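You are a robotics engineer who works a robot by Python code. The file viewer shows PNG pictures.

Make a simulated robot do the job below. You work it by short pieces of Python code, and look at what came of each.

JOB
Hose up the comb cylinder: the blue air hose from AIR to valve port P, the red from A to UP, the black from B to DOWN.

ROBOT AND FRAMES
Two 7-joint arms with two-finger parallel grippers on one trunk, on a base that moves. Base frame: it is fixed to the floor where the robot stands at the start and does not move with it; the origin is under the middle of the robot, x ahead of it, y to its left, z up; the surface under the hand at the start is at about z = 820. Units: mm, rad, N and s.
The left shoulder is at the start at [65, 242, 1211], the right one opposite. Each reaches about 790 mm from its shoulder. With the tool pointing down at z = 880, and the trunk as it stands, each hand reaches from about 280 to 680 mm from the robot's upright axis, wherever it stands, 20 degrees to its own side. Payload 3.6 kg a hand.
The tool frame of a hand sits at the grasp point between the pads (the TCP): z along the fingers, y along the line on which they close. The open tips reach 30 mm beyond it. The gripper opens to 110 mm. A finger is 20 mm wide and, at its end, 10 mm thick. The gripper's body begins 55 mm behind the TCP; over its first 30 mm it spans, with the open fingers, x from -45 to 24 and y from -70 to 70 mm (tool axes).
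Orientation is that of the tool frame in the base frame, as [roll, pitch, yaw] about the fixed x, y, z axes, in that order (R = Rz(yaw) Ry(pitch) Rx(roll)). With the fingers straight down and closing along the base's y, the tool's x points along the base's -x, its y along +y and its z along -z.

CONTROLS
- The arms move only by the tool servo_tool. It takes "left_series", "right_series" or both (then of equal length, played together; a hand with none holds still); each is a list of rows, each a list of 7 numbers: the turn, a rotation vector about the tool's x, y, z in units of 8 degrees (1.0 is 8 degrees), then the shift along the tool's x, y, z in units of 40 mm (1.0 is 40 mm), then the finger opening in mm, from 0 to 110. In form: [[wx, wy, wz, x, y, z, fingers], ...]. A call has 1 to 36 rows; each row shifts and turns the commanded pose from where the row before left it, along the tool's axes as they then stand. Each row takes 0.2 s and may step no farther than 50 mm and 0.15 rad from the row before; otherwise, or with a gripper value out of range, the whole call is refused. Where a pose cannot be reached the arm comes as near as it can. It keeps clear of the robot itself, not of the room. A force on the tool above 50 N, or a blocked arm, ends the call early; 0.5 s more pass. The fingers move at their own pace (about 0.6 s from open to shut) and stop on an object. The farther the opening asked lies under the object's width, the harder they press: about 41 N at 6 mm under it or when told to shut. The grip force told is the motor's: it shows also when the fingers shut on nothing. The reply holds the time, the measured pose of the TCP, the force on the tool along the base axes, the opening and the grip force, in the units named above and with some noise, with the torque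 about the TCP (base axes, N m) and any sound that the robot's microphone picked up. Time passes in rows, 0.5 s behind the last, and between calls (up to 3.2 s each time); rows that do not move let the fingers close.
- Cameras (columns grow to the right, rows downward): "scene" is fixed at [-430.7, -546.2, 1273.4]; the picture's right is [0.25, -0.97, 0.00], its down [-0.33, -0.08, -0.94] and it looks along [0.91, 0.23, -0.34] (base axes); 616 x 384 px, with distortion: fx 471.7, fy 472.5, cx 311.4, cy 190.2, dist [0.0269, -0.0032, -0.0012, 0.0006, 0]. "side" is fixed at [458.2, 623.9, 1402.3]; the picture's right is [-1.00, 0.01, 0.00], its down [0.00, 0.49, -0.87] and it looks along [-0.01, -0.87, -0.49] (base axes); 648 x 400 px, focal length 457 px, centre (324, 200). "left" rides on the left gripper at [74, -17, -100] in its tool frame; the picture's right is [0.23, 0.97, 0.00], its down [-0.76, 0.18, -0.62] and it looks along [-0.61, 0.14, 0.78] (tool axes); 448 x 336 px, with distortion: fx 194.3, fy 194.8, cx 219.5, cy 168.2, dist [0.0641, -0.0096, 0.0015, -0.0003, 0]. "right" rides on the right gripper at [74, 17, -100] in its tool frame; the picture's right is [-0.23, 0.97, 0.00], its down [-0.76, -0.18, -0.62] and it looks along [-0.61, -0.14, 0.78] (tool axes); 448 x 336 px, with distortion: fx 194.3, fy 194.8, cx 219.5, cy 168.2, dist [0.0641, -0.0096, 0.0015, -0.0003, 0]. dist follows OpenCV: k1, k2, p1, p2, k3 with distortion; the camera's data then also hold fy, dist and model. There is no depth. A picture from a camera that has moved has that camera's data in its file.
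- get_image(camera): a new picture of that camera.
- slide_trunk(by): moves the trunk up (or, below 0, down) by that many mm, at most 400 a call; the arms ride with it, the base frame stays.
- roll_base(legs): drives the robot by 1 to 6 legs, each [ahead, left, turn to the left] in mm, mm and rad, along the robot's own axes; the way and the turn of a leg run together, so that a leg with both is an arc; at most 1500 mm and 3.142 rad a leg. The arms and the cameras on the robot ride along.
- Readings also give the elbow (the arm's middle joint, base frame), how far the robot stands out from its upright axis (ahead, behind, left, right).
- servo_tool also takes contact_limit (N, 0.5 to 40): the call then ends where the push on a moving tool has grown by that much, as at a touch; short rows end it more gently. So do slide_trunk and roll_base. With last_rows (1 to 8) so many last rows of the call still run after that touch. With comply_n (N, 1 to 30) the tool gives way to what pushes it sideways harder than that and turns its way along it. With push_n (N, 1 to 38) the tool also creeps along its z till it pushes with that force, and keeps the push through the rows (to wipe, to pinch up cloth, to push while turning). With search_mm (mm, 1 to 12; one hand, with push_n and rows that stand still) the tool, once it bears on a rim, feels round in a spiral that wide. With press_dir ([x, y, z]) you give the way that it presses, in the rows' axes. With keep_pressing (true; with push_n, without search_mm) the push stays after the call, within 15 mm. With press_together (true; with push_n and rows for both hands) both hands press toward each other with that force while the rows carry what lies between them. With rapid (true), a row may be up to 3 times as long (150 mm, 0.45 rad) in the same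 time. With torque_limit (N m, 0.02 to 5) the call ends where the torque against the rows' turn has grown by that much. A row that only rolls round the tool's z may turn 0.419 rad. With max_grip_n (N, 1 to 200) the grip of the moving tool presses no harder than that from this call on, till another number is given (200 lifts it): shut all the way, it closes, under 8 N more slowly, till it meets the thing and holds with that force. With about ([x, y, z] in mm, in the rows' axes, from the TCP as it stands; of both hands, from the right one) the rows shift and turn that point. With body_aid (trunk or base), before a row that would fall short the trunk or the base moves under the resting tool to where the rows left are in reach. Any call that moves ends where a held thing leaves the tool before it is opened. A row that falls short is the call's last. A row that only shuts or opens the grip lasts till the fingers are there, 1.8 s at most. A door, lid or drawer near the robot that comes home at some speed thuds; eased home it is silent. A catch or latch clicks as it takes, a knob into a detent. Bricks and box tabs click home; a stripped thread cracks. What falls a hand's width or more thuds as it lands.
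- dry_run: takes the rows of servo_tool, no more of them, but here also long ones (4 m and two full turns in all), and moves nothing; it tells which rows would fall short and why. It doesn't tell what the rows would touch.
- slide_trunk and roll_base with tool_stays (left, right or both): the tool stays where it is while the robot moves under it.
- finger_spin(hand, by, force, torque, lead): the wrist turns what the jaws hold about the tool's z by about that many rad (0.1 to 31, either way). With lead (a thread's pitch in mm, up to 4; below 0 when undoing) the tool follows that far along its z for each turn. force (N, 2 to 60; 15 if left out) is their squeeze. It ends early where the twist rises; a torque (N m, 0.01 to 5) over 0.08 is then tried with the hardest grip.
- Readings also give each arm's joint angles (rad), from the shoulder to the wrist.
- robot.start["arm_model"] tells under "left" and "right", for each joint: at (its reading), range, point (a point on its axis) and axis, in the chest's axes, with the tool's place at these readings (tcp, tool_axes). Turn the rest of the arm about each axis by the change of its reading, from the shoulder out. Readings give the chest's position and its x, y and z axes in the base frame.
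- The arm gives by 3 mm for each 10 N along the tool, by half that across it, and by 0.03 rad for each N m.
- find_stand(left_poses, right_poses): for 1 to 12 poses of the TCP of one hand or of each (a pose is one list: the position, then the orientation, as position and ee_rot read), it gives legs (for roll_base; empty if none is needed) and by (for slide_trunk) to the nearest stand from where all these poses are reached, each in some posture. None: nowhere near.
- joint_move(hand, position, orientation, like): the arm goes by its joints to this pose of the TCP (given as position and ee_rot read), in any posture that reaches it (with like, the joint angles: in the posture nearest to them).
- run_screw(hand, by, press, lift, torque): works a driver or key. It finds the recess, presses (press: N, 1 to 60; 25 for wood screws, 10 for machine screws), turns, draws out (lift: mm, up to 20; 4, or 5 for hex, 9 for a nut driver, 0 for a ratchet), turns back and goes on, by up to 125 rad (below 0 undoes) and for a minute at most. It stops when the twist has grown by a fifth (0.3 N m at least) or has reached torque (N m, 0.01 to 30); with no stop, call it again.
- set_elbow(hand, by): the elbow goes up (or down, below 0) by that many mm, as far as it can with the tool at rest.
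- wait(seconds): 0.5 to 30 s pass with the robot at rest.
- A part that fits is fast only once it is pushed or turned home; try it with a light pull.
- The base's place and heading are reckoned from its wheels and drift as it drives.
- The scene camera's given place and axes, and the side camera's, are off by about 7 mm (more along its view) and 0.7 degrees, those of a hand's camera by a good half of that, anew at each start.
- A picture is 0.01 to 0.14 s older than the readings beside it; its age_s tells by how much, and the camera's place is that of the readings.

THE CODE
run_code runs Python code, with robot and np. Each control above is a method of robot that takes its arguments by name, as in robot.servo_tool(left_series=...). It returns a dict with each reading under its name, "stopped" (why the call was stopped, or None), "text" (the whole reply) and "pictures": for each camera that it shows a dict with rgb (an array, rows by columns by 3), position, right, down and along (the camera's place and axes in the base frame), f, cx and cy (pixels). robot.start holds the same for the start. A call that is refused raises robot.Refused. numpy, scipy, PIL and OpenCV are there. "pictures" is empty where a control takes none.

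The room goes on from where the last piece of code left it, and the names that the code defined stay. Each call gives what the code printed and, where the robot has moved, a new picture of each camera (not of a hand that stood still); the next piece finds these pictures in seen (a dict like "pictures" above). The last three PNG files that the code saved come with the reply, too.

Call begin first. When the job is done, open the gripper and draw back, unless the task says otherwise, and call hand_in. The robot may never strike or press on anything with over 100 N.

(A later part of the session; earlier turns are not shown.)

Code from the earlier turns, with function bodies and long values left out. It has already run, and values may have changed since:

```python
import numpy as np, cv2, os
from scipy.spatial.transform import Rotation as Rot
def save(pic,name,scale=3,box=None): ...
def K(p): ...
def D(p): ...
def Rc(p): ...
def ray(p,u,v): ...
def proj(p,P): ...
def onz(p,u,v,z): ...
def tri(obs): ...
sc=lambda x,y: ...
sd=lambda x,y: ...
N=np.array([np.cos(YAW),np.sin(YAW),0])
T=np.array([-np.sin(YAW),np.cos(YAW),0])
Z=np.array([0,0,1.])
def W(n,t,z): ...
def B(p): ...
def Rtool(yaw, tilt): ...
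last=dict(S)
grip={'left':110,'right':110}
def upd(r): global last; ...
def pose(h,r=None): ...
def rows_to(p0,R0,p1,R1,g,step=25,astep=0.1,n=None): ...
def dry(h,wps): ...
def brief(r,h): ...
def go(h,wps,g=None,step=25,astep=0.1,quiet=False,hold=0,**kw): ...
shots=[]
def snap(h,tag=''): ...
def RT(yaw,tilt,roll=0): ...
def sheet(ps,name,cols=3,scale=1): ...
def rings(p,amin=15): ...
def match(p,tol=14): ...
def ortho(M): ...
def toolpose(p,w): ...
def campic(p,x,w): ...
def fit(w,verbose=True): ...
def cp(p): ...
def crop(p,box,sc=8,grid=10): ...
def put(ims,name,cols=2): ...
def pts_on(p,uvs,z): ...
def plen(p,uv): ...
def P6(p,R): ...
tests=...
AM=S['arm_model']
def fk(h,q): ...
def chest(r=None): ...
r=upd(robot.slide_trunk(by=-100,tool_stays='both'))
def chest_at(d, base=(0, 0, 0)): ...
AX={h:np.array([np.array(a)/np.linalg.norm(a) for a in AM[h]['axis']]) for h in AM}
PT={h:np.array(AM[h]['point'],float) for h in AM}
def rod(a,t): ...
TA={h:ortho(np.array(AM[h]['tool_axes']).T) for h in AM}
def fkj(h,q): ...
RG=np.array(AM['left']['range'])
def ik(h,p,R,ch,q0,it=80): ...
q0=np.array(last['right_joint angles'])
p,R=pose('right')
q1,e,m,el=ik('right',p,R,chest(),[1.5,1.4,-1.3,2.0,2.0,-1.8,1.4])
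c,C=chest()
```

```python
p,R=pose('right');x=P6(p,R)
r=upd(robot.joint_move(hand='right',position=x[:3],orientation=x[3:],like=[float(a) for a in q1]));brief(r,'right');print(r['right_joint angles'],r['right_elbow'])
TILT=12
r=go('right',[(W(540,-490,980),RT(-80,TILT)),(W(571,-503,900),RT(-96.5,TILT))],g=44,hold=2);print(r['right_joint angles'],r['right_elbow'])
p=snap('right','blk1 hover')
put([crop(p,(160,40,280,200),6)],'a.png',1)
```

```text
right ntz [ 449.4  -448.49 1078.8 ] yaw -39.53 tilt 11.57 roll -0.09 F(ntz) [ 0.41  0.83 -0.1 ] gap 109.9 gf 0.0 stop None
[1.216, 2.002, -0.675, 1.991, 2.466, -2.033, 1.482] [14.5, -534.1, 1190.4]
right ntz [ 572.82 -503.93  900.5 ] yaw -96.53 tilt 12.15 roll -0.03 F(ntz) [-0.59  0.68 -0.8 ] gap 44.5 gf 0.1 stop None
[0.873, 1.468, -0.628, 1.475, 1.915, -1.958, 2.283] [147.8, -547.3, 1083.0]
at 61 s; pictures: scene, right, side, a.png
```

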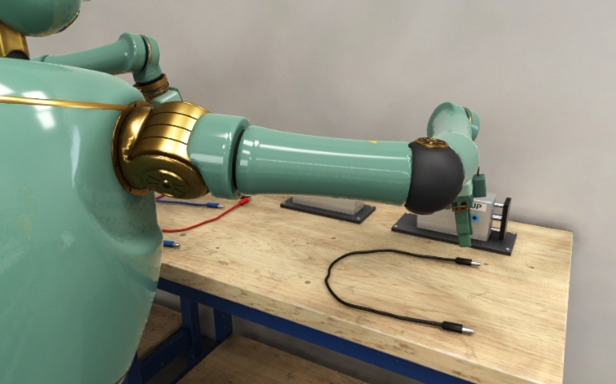

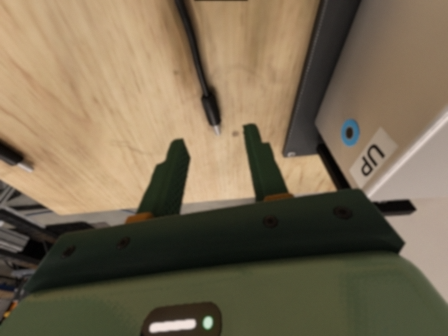

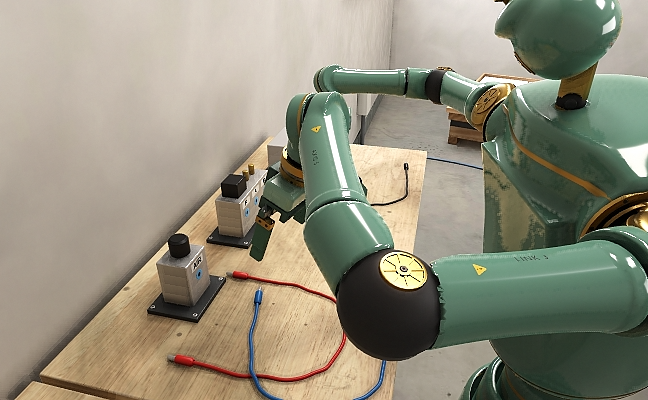

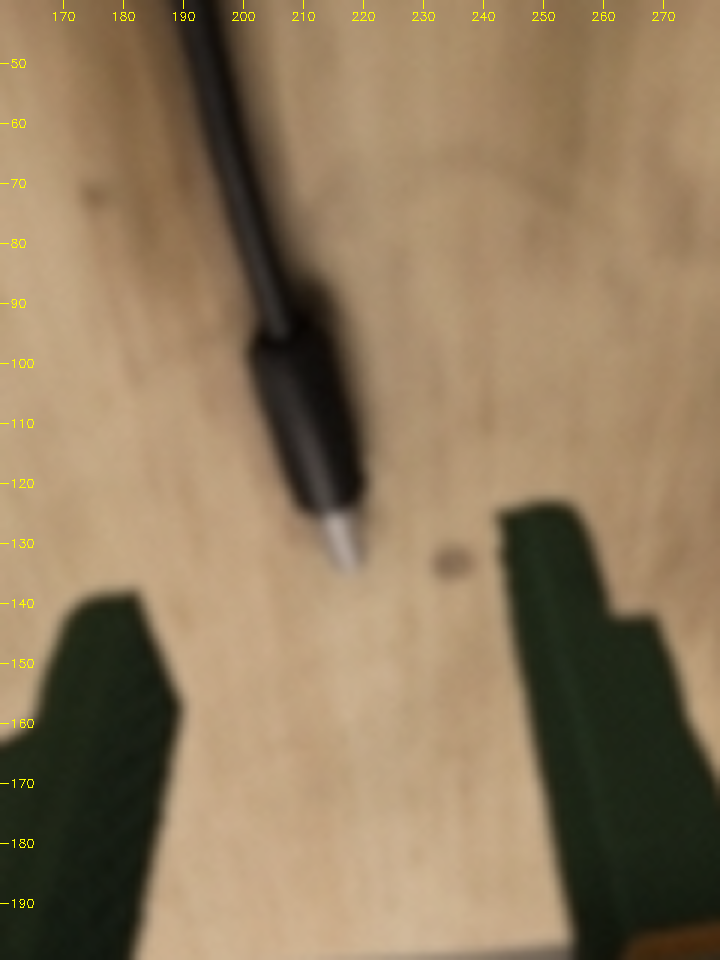

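```python
from scipy.optimize import minimize
RS=7.25;ZP=827.3
def dirv(yaw,pitch=0):
    y,t=np.radians(yaw),np.radians(pitch);return np.array([np.cos(y)*np.cos(t),np.sin(y)*np.cos(t),np.sin(t)])
def hull(c,F,d,prof):
    a=np.cross(d,Z);a/=np.linalg.norm(a);b=np.cross(d,a);th=np.linspace(0,2*np.pi,28,endpoint=False)
    X=np.vstack([F+d*s+r*(np.outer(np.cos(th),a)+np.outer(np.sin(th),b)) for s,r in prof])
    return cv2.convexHull(proj(c,X).astype(np.float32))[:,0]
SLV=[(0,RS),(-26.5,RS),(-29.5,5)];NIP=[(0,4),(14.8,4),(16,3)];HOS=[(-29,3),(-40,3)]
def score(p,col):
    im=p['rgb'].astype(float);R_,G_,B_=im[...,0],im[...,1],im[...,2];s=im.sum(2)+20
    if col=='blue': return np.clip(((B_-R_)/s+0.1)/0.25,0,1)
    if col=='red': return np.clip(((R_-1.0*G_)/s-0.12)/0.3,0,1)
    return np.clip((115-(1.6*R_-0.6*B_))/70,0,1)
def fitplug(p,col,F0,yaw0,z=ZP,name='a.png'):
    c=cp(p);sc_=score(p,col);u=proj(c,F0-dirv(yaw0)*15);x0,y0=int(max(u[0]-45,0)),int(max(u[1]-45,0))
    s4=cv2.resize(sc_[y0:y0+90,x0:x0+90],None,fx=4,fy=4,interpolation=cv2.INTER_LINEAR)
    def cost(x):
        F=np.array([x[0],x[1],z]);m=np.zeros(s4.shape,np.uint8)
        for pr in (SLV,HOS): cv2.fillConvexPoly(m,np.round((((hull(c,F,dirv(x[2]),pr)-[x0,y0])+.5)*4-.5)*16).astype(np.int32),255,cv2.LINE_AA,4)
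        return -((m/255.)*(2*s4-1)).sum()
    best=None
    for dx in(-8,0,8):
        for dy in(-8,0,8):
            x=np.array([F0[0]+dx,F0[1]+dy,yaw0])
            o=minimize(cost,x,method='Nelder-Mead',options=dict(initial_simplex=np.vstack([x,x+np.diag([4,4,8])]),xatol=.05,fatol=1))
            if best is None or o.fun<best.fun: best=o
    F=np.array([best.x[0],best.x[1],z]);yaw=best.x[2]
    print('plug front',B(F),'yaw %.1f'%yaw)
    if name: put([overlay(p,F,dirv(yaw))],name,1)
    return F,yaw
def overlay(p,F,d,extra=(),sc=8,hw=45):
    c=cp(p);u=proj(c,F-d*7);x0,y0=int(max(u[0]-hw,0)),int(max(u[1]-hw,0));im=crop(p,(x0,y0,x0+2*hw,y0+2*hw),sc)
    f=lambda uv:np.round((uv-[x0,y0]+.5)*sc-.5).astype(np.int32)
    for pr in(SLV,NIP): cv2.polylines(im,[f(hull(c,F,d,pr))],True,(0,255,0),1,cv2.LINE_AA)
    for X,r in extra:
        th=np.linspace(0,2*np.pi,40);cv2.polylines(im,[f(proj(c,X+r*(np.outer(np.cos(th),T)+np.outer(np.sin(th),Z))))],True,(255,0,255),1,cv2.LINE_AA)
    return im
F,yw=fitplug(p,'black',W(573.5,-524.6,ZP),-96.5)
```

```text
plug front [ 573.99 -520.6   827.3 ] yaw -96.5
at 61 s; pictures: a.png
```

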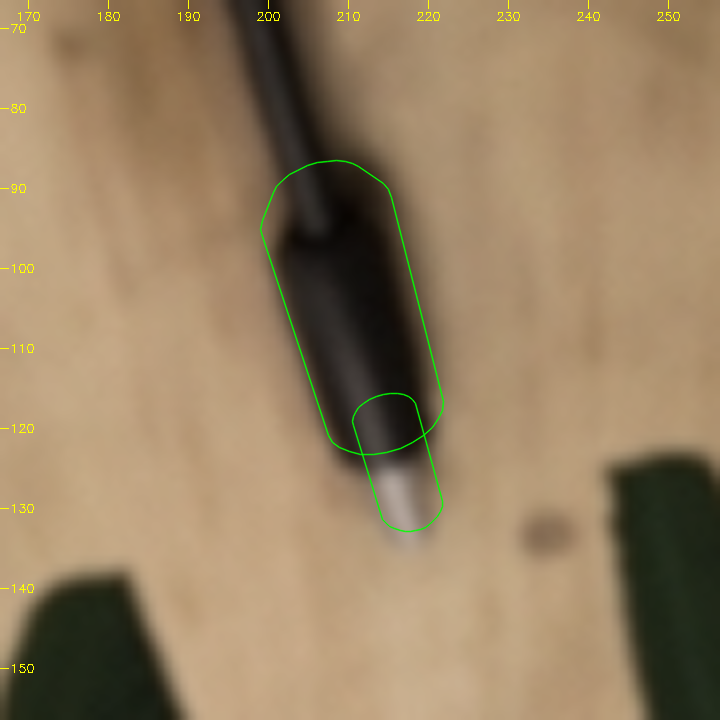

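```python
RS=7.0;SLV=[(0,RS),(-26.5,RS),(-29.5,5)]
F=W(573.7,-523.5,ZP);yw=-96.5;BACK=21.5
G=F-dirv(yw)*BACK;Rg=RT(yw,TILT)
go('right',(np.r_[G[:2],862],Rg),g=34,step=15,hold=1)
p=snap('right');im1=overlay(p,F,dirv(yw))
r=go('right',(np.r_[G[:2],846],Rg),step=1.0,contact_limit=3);print(r['text'])
p=snap('right');put([im1,overlay(p,F,dirv(yw))],'a.png');print(B(toolpose(p,1)[0]))
```

```text
right ntz [ 570.36 -502.39  860.8 ] yaw -96.52 tilt 11.97 roll 0.26 F(ntz) [-1.43  0.36  0.  ] gap 34.8 gf 0.0 stop None
right ntz [ 570.6  -501.71  852.4 ] yaw -96.48 tilt 12.15 roll -0.09 F(ntz) [ 1.8  -0.99  0.6 ] gap 34.8 gf 0.8 stop stopped in row 13 (right hand): the force on the tool changed by as much as was asked; the commanded pose now lies on the row's line, as far along as the tool got
clock: 65.6
left_position: [520.4, 12.9, 1021.3]
left_ee_rot: [3.139, 0.351, 2.619]
left_contact_force: [0.8, -0.4, 0.5]
left_moment: [0.01, 0.01, -0.01]
left_finger_gap: 110.1
left_grip_force: 0.0
left_joint angles: [1.862, 0.346, -1.363, 1.778, 2.016, -1.908, 1.513]
left_elbow: [401.5, 320.7, 1137.1]
right_position: [429.0, -627.1, 852.4]
right_ee_rot: [-3.14, 0.212, 1.458]
right_contact_force: [1.5, -1.4, 0.6]
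right_moment: [-0.05, -0.05, -0.01]
right_finger_gap: 34.8
right_grip_force: 0.8
right_joint angles: [0.782, 1.449, -0.667, 1.459, 1.819, -1.78, 2.225]
right_elbow: [147.9, -550.7, 1073.5]
right joints allow a turn about the tool's z of: [0.698, -5.236]
trunk travel left (down, up): [-226.0, 537.0]
robot x, y, heading: [-0.7, 0.0, 0.003]
stands out: [570.0, 272.0, 381.0, 661.0]
chest position: [80.3, 0.4, 1114.3]
chest axes: [[0.9751, 0.0, -0.2219], [0.0, 1.0, 0.0002], [0.2219, -0.0002, 0.9751]]
stopped in row 13 (right hand): the force on the tool changed by as much as was asked; the commanded pose now lies on the row's line, as far along as the tool got
[ 572.54 -503.79  852.31]
at 66 s; pictures: scene, right, side, a.png
```

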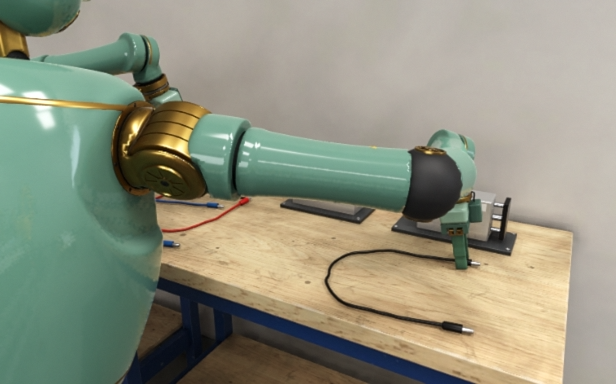

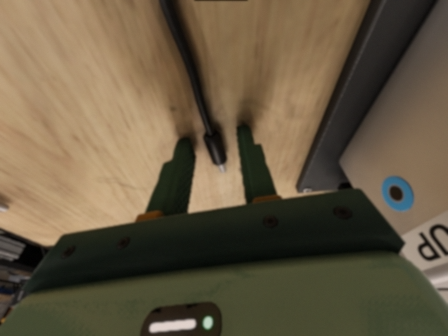

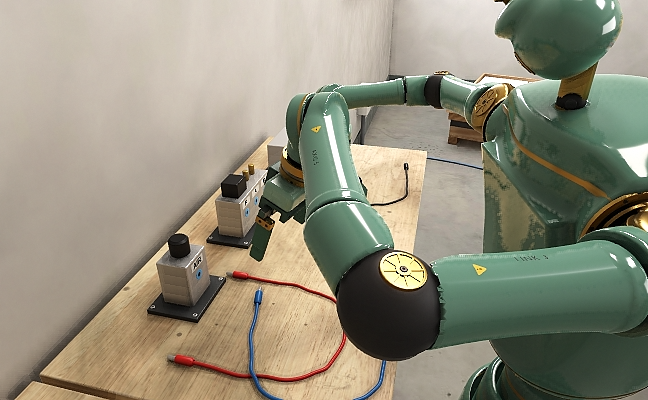

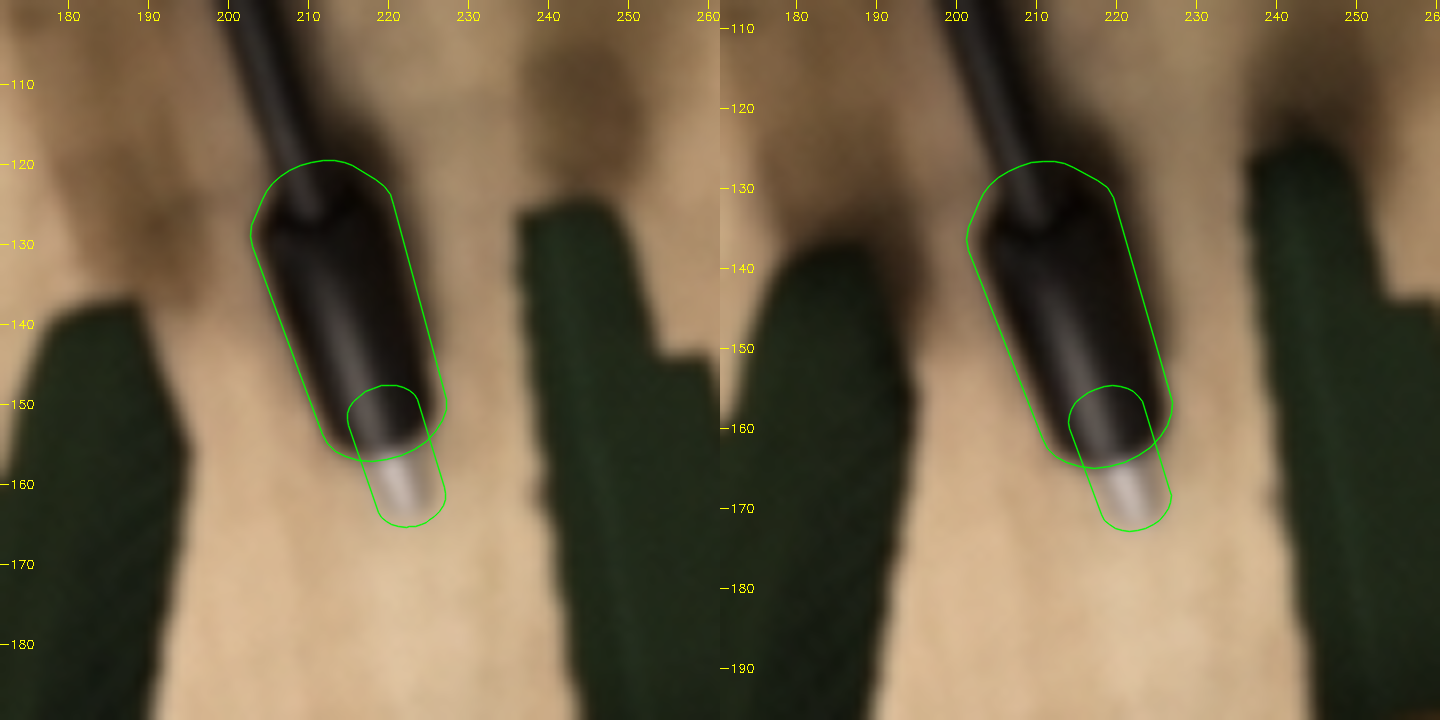

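```python
def rel(h,d,g=None,step=10,hold=0,R1=None,quiet=False,**kw):
    p,R=pose(h);return go(h,(p+np.array(d,float),R if R1 is None else R1),g=g,step=step,hold=hold,quiet=quiet,**kw)
def fingers(h,g,n=2):
    grip[h]=g;r=upd(robot.servo_tool(**{h+'_series':[[0,0,0,0,0,0,g]]*n}));brief(r,h);return r
rel('right',[0,0,1.0])
fingers('right',0,3)
pa=snap('right','blk1 grasp')
rel('right',[0,0,40],hold=2)
pb=snap('right','blk1 lifted')
put([crop(pa,(170,100,260,190)),crop(pb,(170,100,260,190))],'a.png')
```

```text
right ntz [ 570.05 -502.36  851.6 ] yaw -96.51 tilt 12.15 roll -0.20 F(ntz) [0.07 0.53 0.2 ] gap 34.5 gf 0.0 stop None
right ntz [ 570.24 -502.73  852.3 ] yaw -96.51 tilt 12.15 roll -0.20 F(ntz) [-0.73  0.85  0.5 ] gap 11.6 gf 41.1 stop None
right ntz [ 570.5  -500.49  892.9 ] yaw -96.39 tilt 12.15 roll -0.20 F(ntz) [ 0.27  0.17 -0.5 ] gap 11.6 gf 40.8 stop None
at 69 s; pictures: scene, right, side, a.png
```

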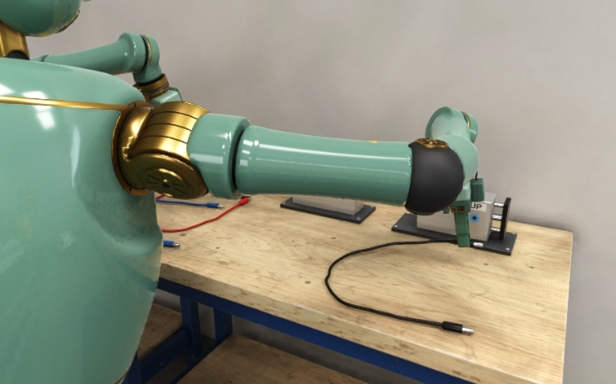

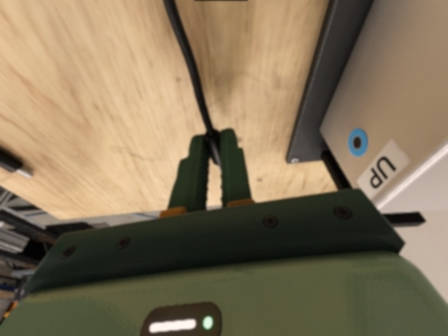

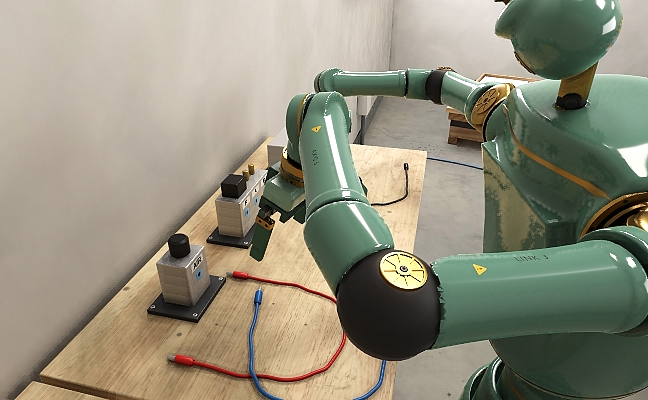

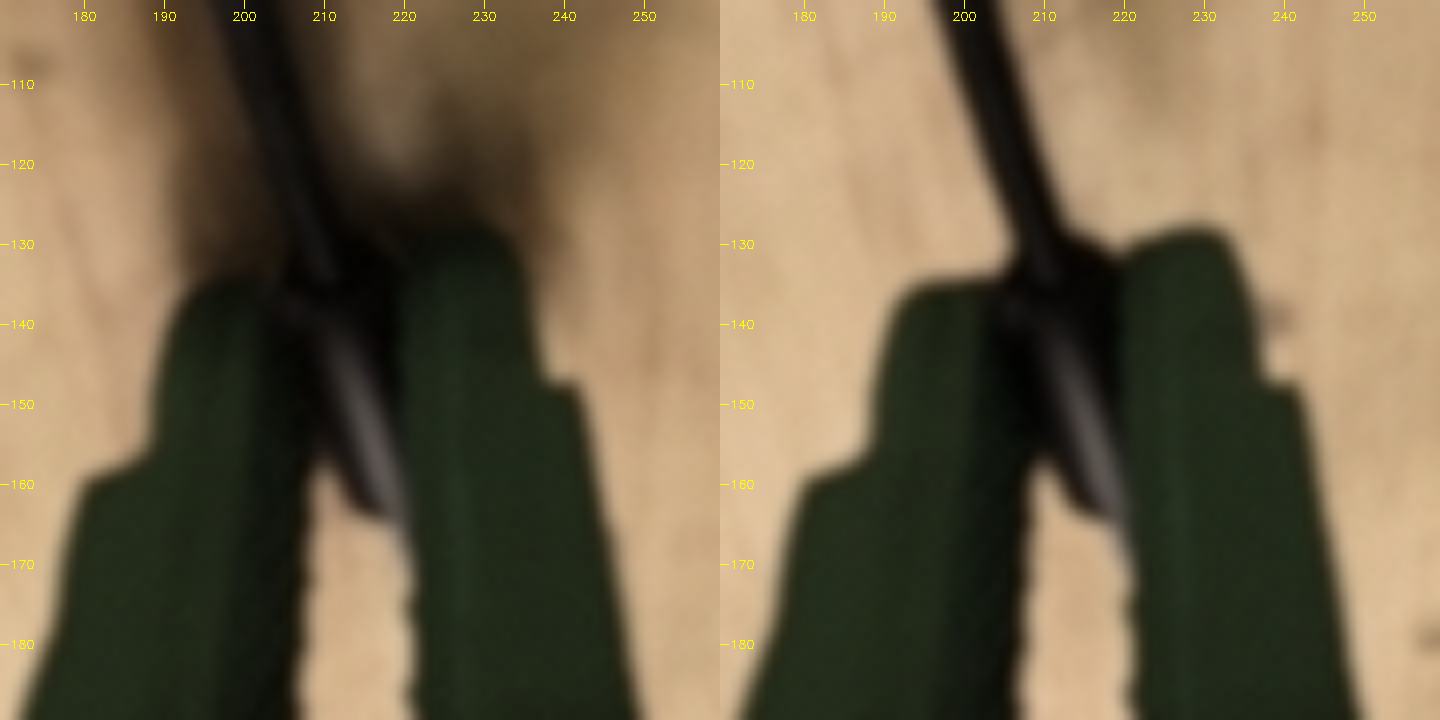

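```python
r=go('right',[(W(570,-440,915),RT(-70,TILT)),(W(575,-340,915),RT(-40,TILT)),(W(580,-245,900),RT(-14.3,TILT))],step=15,astep=0.07,hold=2)
print(r['right_joint angles'],r['right_elbow'])
p=snap('right')
```

```text
right ntz [ 579.47 -247.03  899.7 ] yaw -14.48 tilt 12.20 roll 0.48 F(ntz) [-0.43 -1.14 -0.7 ] gap 11.6 gf 41.0 stop None
[0.993, 1.129, -0.649, 1.948, 1.887, -2.094, 1.573] [221.6, -517.6, 1017.3]
at 74 s; pictures: scene, right, side
```

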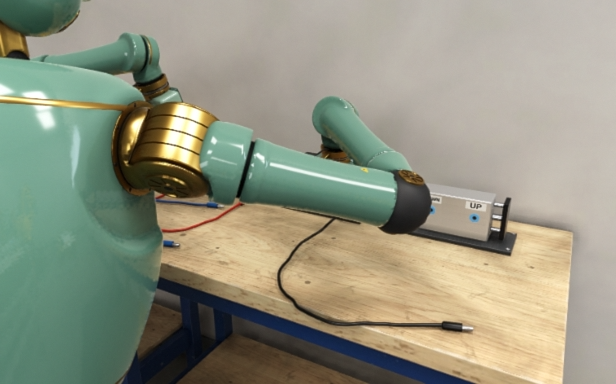

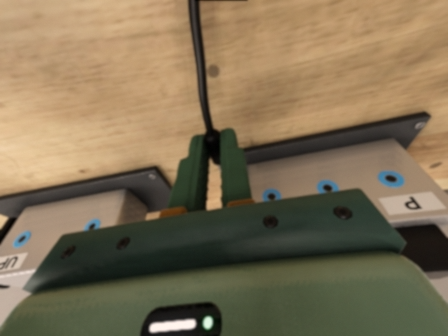

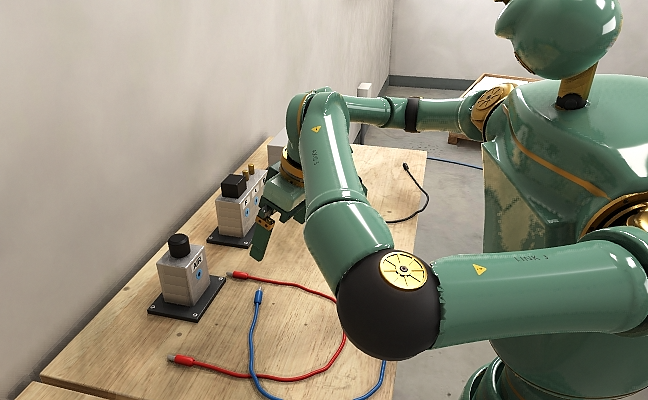

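```python
go('right',(W(595,-245,862),RT(-14.3,TILT)),step=12)
go('right',(W(595,-245,852.5),RT(-14.3,TILT)),step=3,contact_limit=4)
fingers('right',34,3)
pa=snap('right')
go('right',(W(595,-245,910),RT(-14.3,TILT)),step=15)
pb=snap('right')
go('right',(W(500,-250,1050),RT(-14.3,0)),g=110)
put([crop(pa,(170,100,260,190)),crop(pb,(170,60,260,150))],'a.png')
```

```text
right ntz [ 594.67 -244.7   862.3 ] yaw -14.09 tilt 11.75 roll -0.37 F(ntz) [ 0.58  0.15 -0.3 ] gap 11.6 gf 41.4 stop None
right ntz [ 595.67 -245.79  853.8 ] yaw -14.50 tilt 12.09 roll -0.15 F(ntz) [-0.07 -1.36 -0.5 ] gap 11.6 gf 41.5 stop None
right ntz [ 596.03 -245.18  853.5 ] yaw -14.50 tilt 12.09 roll -0.15 F(ntz) [0.24 0.27 0.3 ] gap 33.6 gf 0.2 stop None
right ntz [ 594.91 -245.26  910.8 ] yaw -14.12 tilt 12.03 roll 0.31 F(ntz) [ 0.63  1.19 -0.1 ] gap 33.6 gf 0.0 stop None
right ntz [ 498.38 -250.36 1048.4 ] yaw -14.19 tilt 0.11 roll -0.32 F(ntz) [0.65 0.27 1.3 ] gap 110.2 gf 0.0 stop None
at 80 s; pictures: scene, right, side, a.png
```

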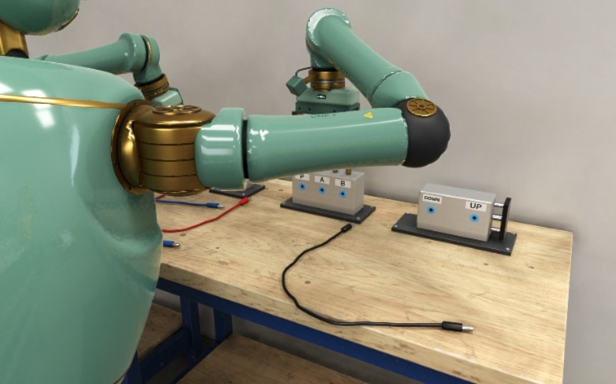

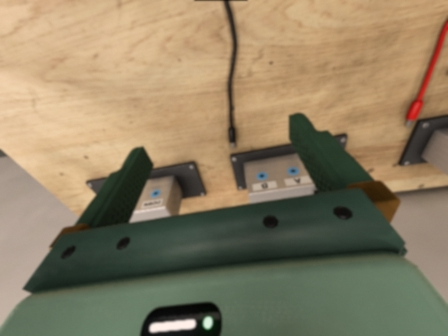

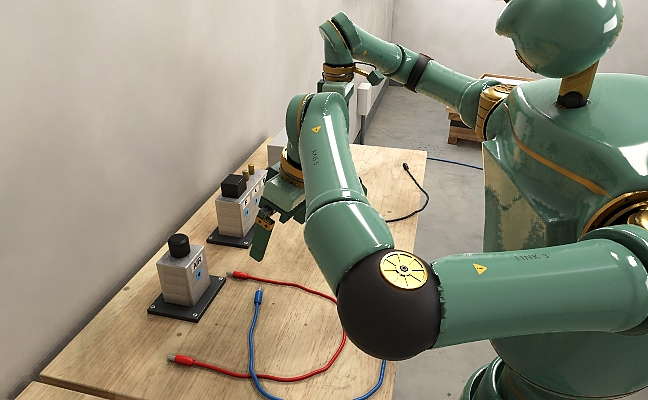

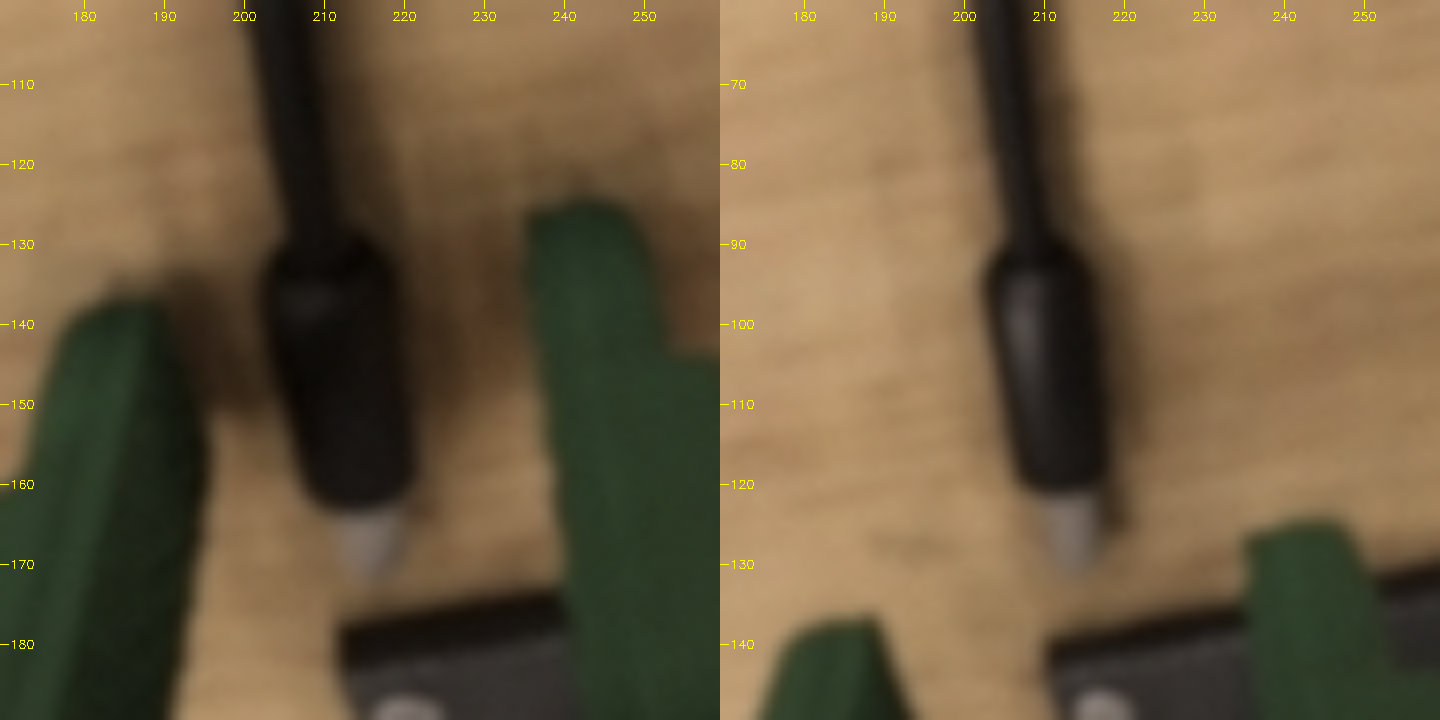

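```python
def hover(h,F,yw,col,z=895,via=(),g=36):
    G=F-dirv(yw)*BACK
    r=go(h,list(via)+[(np.r_[G[:2],z],RT(yw,TILT))],g=g,hold=2);print(r[h+'_joint angles'],r[h+'_elbow'])
    p=snap(h,'hover');return fitplug(p,col,F,yw)
ZP=828.0
F,yw=hover('left',W(572.8,92.6,ZP),-89.1,'blue',via=[(W(550,125,970),RT(-75,TILT))])
```

```text
left ntz [566.68 113.69 891.9 ] yaw -89.08 tilt 12.26 roll -0.03 F(ntz) [-0.27 -0.17  1.  ] gap 36.5 gf 0.1 stop None
[1.504, 0.07, -1.189, 1.176, 1.901, -1.943, 0.096] [401.1, 236.4, 1033.2]
plug front [572.07  94.75 827.3 ] yaw -89.3
at 83 s; pictures: scene, left, side, a.png
```

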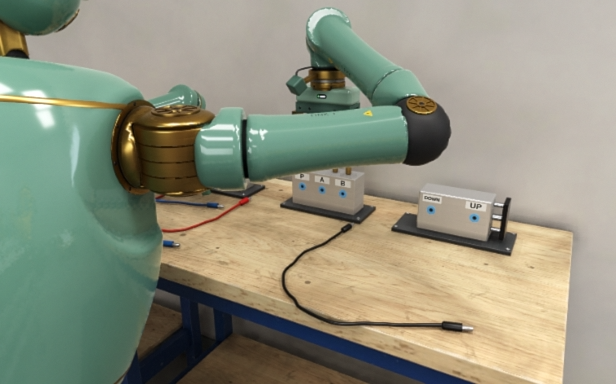

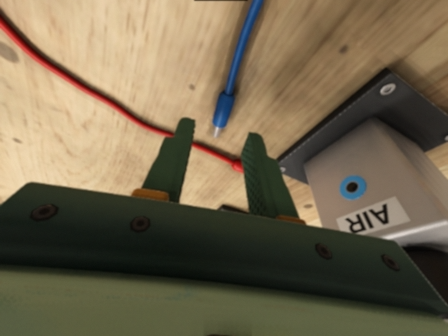

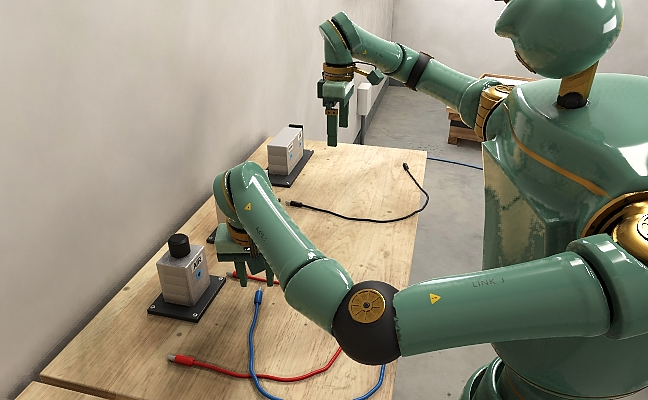

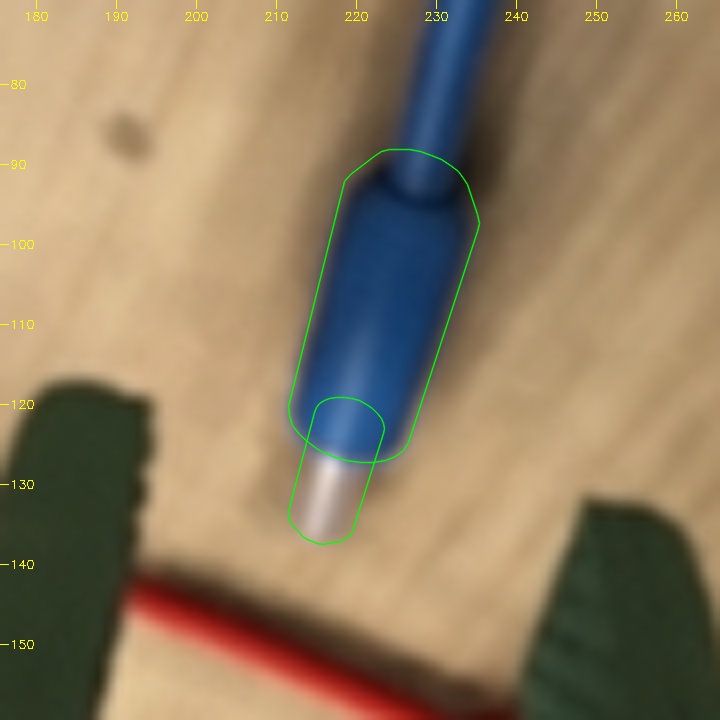

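```python
SLV=[(0,RS),(-25.5,RS),(-28,5)];HOS=[(-27,3),(-40,3)];BACK=21.0
def raw(h,d,g=None,n=1,hold=0,quiet=False,**kw):
    # shift by d (base axes) from the commanded pose, no turn
    if g is not None: grip[h]=g
    R=pose(h)[1];row=[0,0,0]+[float(a) for a in R.T@np.array(d,float)/n/40]+[grip[h]]
    r=upd(robot.servo_tool(**{h+'_series':[row]*n+[[0,0,0,0,0,0,grip[h]]]*hold},**kw))
    if not quiet: brief(r,h)
    return r
HELD={}
def grasp(h,F,yw,col,g=34):
    G=F-dirv(yw)*BACK;Rg=RT(yw,TILT)
    go(h,(np.r_[G[:2],860],Rg),g=g,step=15,hold=1)
    r=raw(h,[0,0,-14],n=14,contact_limit=3)
    zt=[r[h+'_position'][2]]
    if not r['stopped'] or zt[0]>855.5: print('no proper touch');return None
    raw(h,[0,0,0.7],hold=1)
    p=snap(h,'pre');q,R=toolpose(p,0.5)
    F2,yw2=fitplug(p,col,F,yw,z=q[2]-25.3,name=None)
    ft=R.T@(F2-q);print('plug front in tool',ft,'tcp z',q[2],'yaw off %.1f'%(yw2-yw))
    im1=overlay(p,F2,dirv(yw2))
    fingers(h,0,3)
    raw(h,[0,0,40],n=4,hold=1)
    ft[1]=0;HELD[h]=dict(F=ft,d=Rg.T@dirv(yw))
    p=snap(h,'held');q,R=toolpose(p,0.5)
    put([im1,overlay(p,q+R@ft,R@HELD[h]['d'])],'a.png')
    return ft
grasp('left',F,yw,'blue')
```

```text
left ntz [568.32 114.94 863.7 ] yaw -89.20 tilt 11.75 roll -0.09 F(ntz) [ 0.05 -0.61 -0.5 ] gap 34.4 gf 0.0 stop None
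left ntz [566.96 114.59 852.1 ] yaw -89.20 tilt 11.75 roll -0.09 F(ntz) [ 1.75 -0.38  0.8 ] gap 34.4 gf 0.5 stop stopped in row 14 (left hand): the force on the tool changed by as much as was asked; the commanded pose now lies on the row's line, as far along as the tool got
left ntz [567.33 114.79 852.3 ] yaw -89.20 tilt 11.75 roll -0.09 F(ntz) [-0.    0.82  0.6 ] gap 34.4 gf 0.1 stop None
plug front [573.46  94.07 826.45] yaw -89.2
plug front in tool [-16.03   0.73  29.16] tcp z 851.7503649231152 yaw off 0.1
left ntz [567.52 115.66 850.7 ] yaw -89.49 tilt 11.75 roll -0.09 F(ntz) [-0.39 -0.51  0.6 ] gap 11.4 gf 41.0 stop None
left ntz [567.45 114.3  892.  ] yaw -89.49 tilt 11.75 roll -0.09 F(ntz) [ 0.12 -0.07  0.6 ] gap 11.4 gf 41.1 stop None
at 90 s; pictures: scene, left, side, a.png
```

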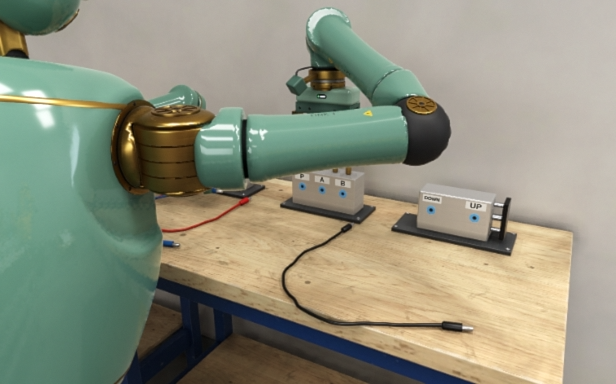

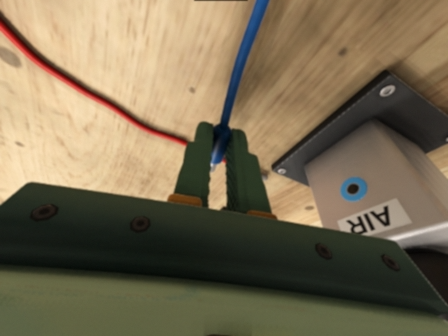

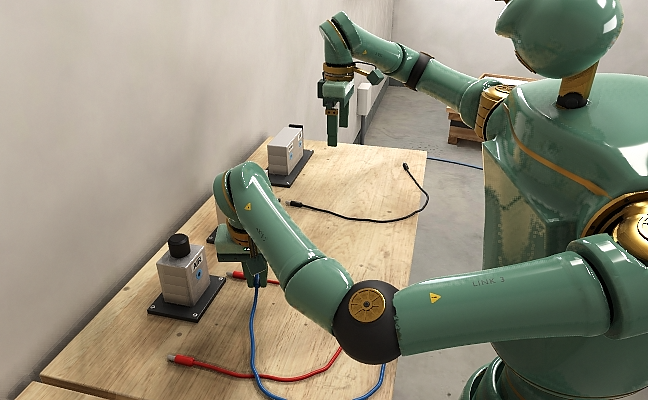

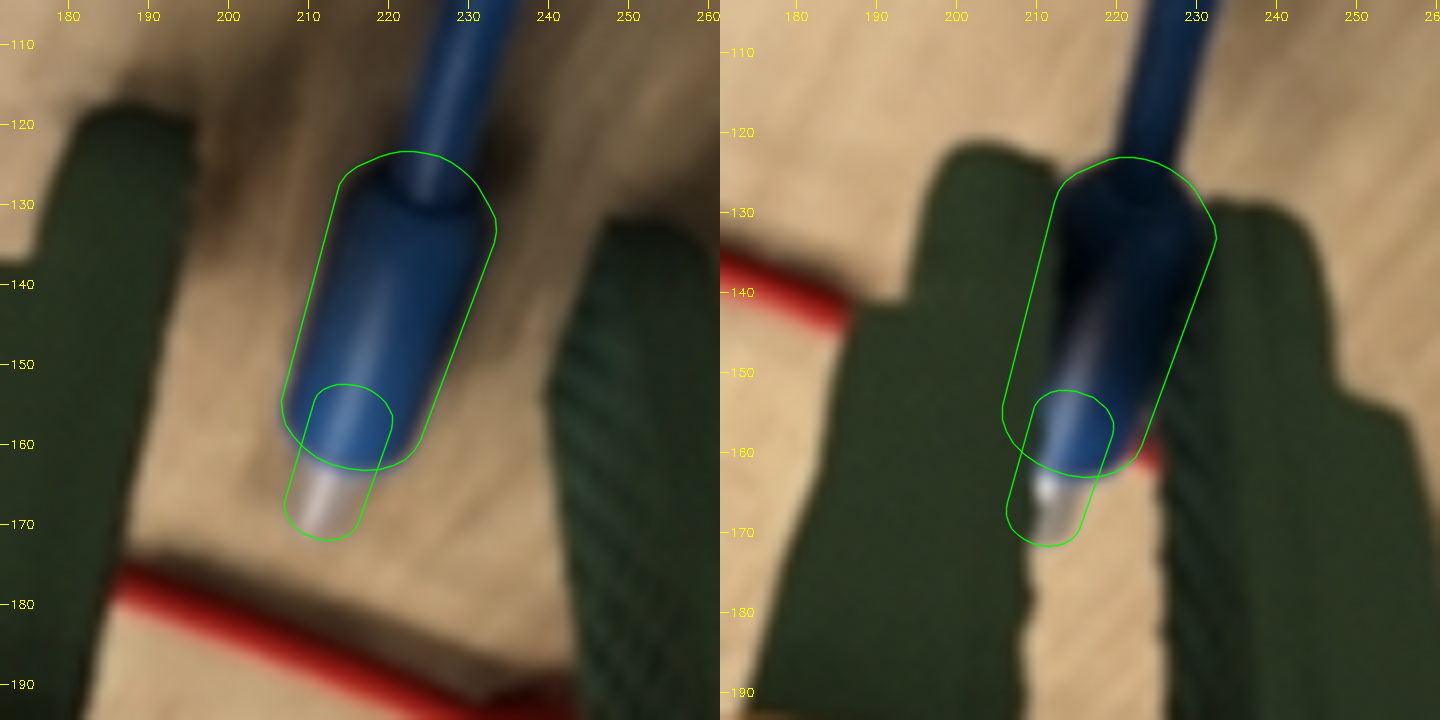

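```python
CMD={'left':None,'right':None}
def go(h,wps,g=None,step=25,astep=0.1,quiet=False,hold=0,**kw):
    if isinstance(wps,tuple): wps=[wps]
    if g is not None: grip[h]=g
    p,R=CMD[h] or pose(h);rows=[]
    for q,Q in wps:
        rows+=rows_to(p,R,np.array(q,float),Q,grip[h],step,astep);p,R=np.array(q,float),Q
    rows+=[[0,0,0,0,0,0,grip[h]]]*hold;ok=True
    while rows:
        r=upd(robot.servo_tool(**{h+'_series':rows[:36]},**kw));rows=rows[36:]
        if r['stopped'] or 'out of reach' in r['text']: ok=False;break
    pm,Rm=pose(h)
    if ok and np.linalg.norm(pm-p)<6: CMD[h]=(p+0.35*(pm-p),R@Rot.from_rotvec(0.35*Rot.from_matrix(R.T@Rm).as_rotvec()).as_matrix())
    else: CMD[h]=None
    if not quiet: brief(r,h)
    return r
def raw(h,d,g=None,n=1,hold=0,quiet=False,**kw):
    if g is not None: grip[h]=g
    R=(CMD[h] or pose(h))[1];row=[0,0,0]+[float(a) for a in R.T@np.array(d,float)/n/40]+[grip[h]]
    r=upd(robot.servo_tool(**{h+'_series':[row]*n+[[0,0,0,0,0,0,grip[h]]]*hold},**kw))
    if CMD[h] is not None: CMD[h]=None if (r['stopped'] or 'out of reach' in r['text'] or 'push_n' in kw) else (CMD[h][0]+np.array(d,float),R)
    if not quiet: brief(r,h)
    return r
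r=go('left',[(W(560,170,970),RT(-75,TILT)),(W(580,270,1010),RT(-45,TILT)),(W(590,350,1010),RT(-14.3,TILT))],step=15,astep=0.07,hold=2)
print(r['left_joint angles'],r['left_elbow'])
r=go('right',(W(500,-60,1050),RT(20,5)));print(r['right_joint angles'],r['right_elbow'])
```

```text
left ntz [ 589.28  351.75 1010.8 ] yaw -14.10 tilt 12.15 roll -0.15 F(ntz) [-0.29 -0.07  0.  ] gap 11.4 gf 41.2 stop None
[1.824, 0.49, -1.325, 1.199, 2.072, -1.998, 1.103] [386.2, 364.4, 1130.0]
right ntz [ 499.35  -60.64 1050.7 ] yaw 19.84 tilt 4.93 roll -0.21 F(ntz) [ 0.88 -0.6   0.2 ] gap 110.2 gf 0.0 stop None
[1.862, 0.752, -1.227, 1.972, 2.592, -2.363, 1.777] [343.0, -433.2, 1140.0]
at 98 s; pictures: scene, right, left, side
```

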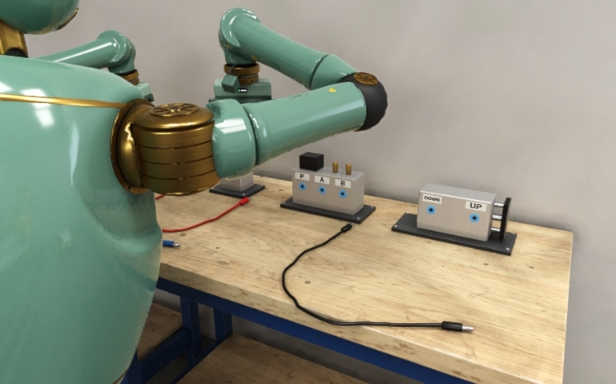

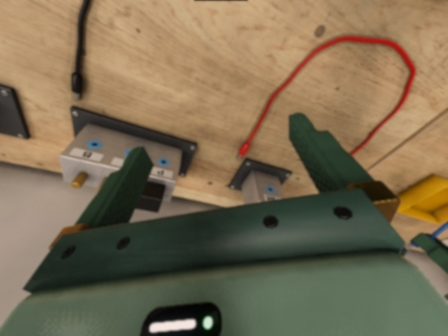

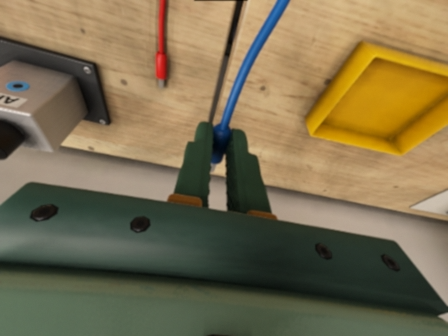

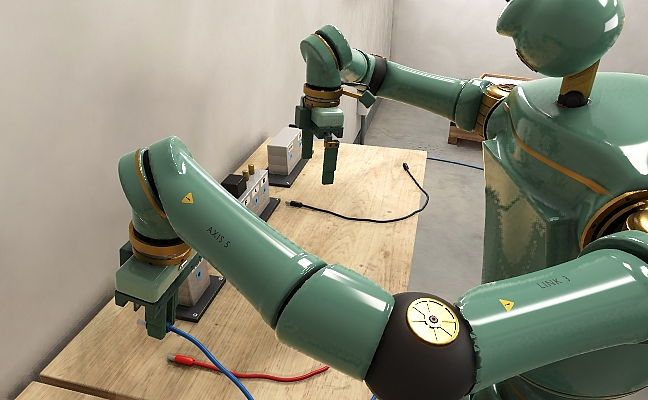

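```python
p=snap('right');print(pts_on(p,[(242,154),(247,145)],827.5))
p=shots[16];print(pts_on(p,[(150.5,88),(147,58)],827.5))
F,yw=hover('right',W(638,48,827.5),-14,'red',via=[(W(590,30,970),RT(-10,TILT))],z=900)
```

```text
[[641.49  55.15 827.5 ]
 [616.68  54.44 827.5 ]]
[[646.31  53.17 827.5 ]
 [613.12  53.88 827.5 ]]
right ntz [615.73  48.8  900.2 ] yaw -13.86 tilt 11.92 roll 0.20 F(ntz) [-0.14 -0.24  0.3 ] gap 35.9 gf 0.1 stop None
[1.539, 0.351, -1.253, 1.424, 1.801, -2.073, 1.925] [394.5, -320.4, 1042.8]
plug front [641.54  53.44 827.3 ] yaw -15.4
at 100 s; pictures: scene, right, side, a.png
```

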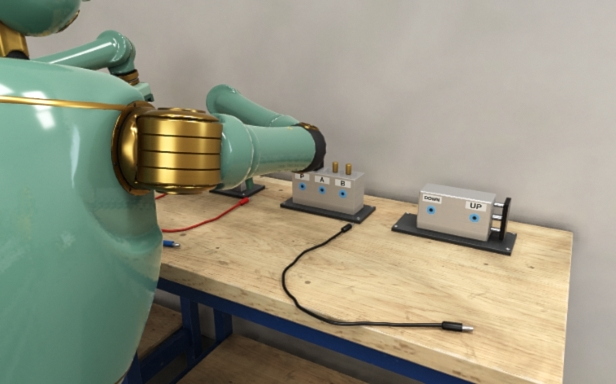

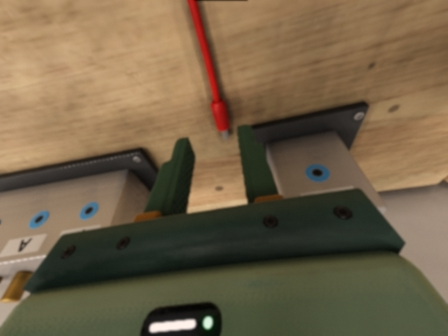

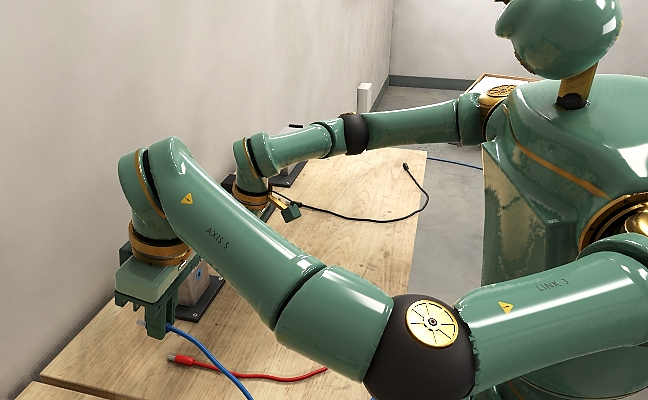

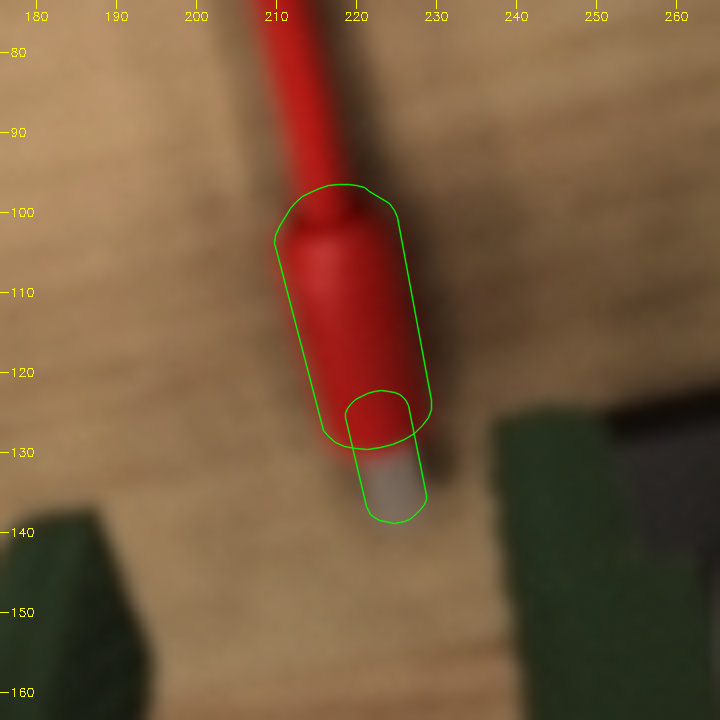

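```python
grasp('right',F+N*1.0,yw,'red',g=30)
```

```text
right ntz [620.55  54.15 860.2 ] yaw -15.31 tilt 11.86 roll -0.43 F(ntz) [-0.14 -0.66  0.8 ] gap 30.1 gf 0.0 stop None
right ntz [622.42  54.11 852.2 ] yaw -15.31 tilt 11.97 roll -0.43 F(ntz) [-0.44 -0.32  0.2 ] gap 30.1 gf 0.0 stop stopped in row 12 (right hand): the force on the tool changed by as much as was asked; the commanded pose now lies on the row's line, as far along as the tool got
right ntz [621.98  53.8  852.  ] yaw -15.31 tilt 11.97 roll -0.43 F(ntz) [ 0.13 -0.9  -0.1 ] gap 30.1 gf 0.0 stop None
plug front [641.49  52.75 826.32] yaw -15.3
plug front in tool [-14.26  -0.72  28.86] tcp z 851.6225854260103 yaw off 0.1
right ntz [620.39  52.77 852.1 ] yaw -15.24 tilt 12.26 roll -0.09 F(ntz) [-0.41 -0.41 -0.1 ] gap 11.6 gf 40.4 stop None
right ntz [619.41  53.76 892.6 ] yaw -15.11 tilt 12.32 roll -0.03 F(ntz) [ 0.49 -0.29 -0.2 ] gap 11.6 gf 41.3 stop None
at 107 s; pictures: scene, right, side, a.png
```

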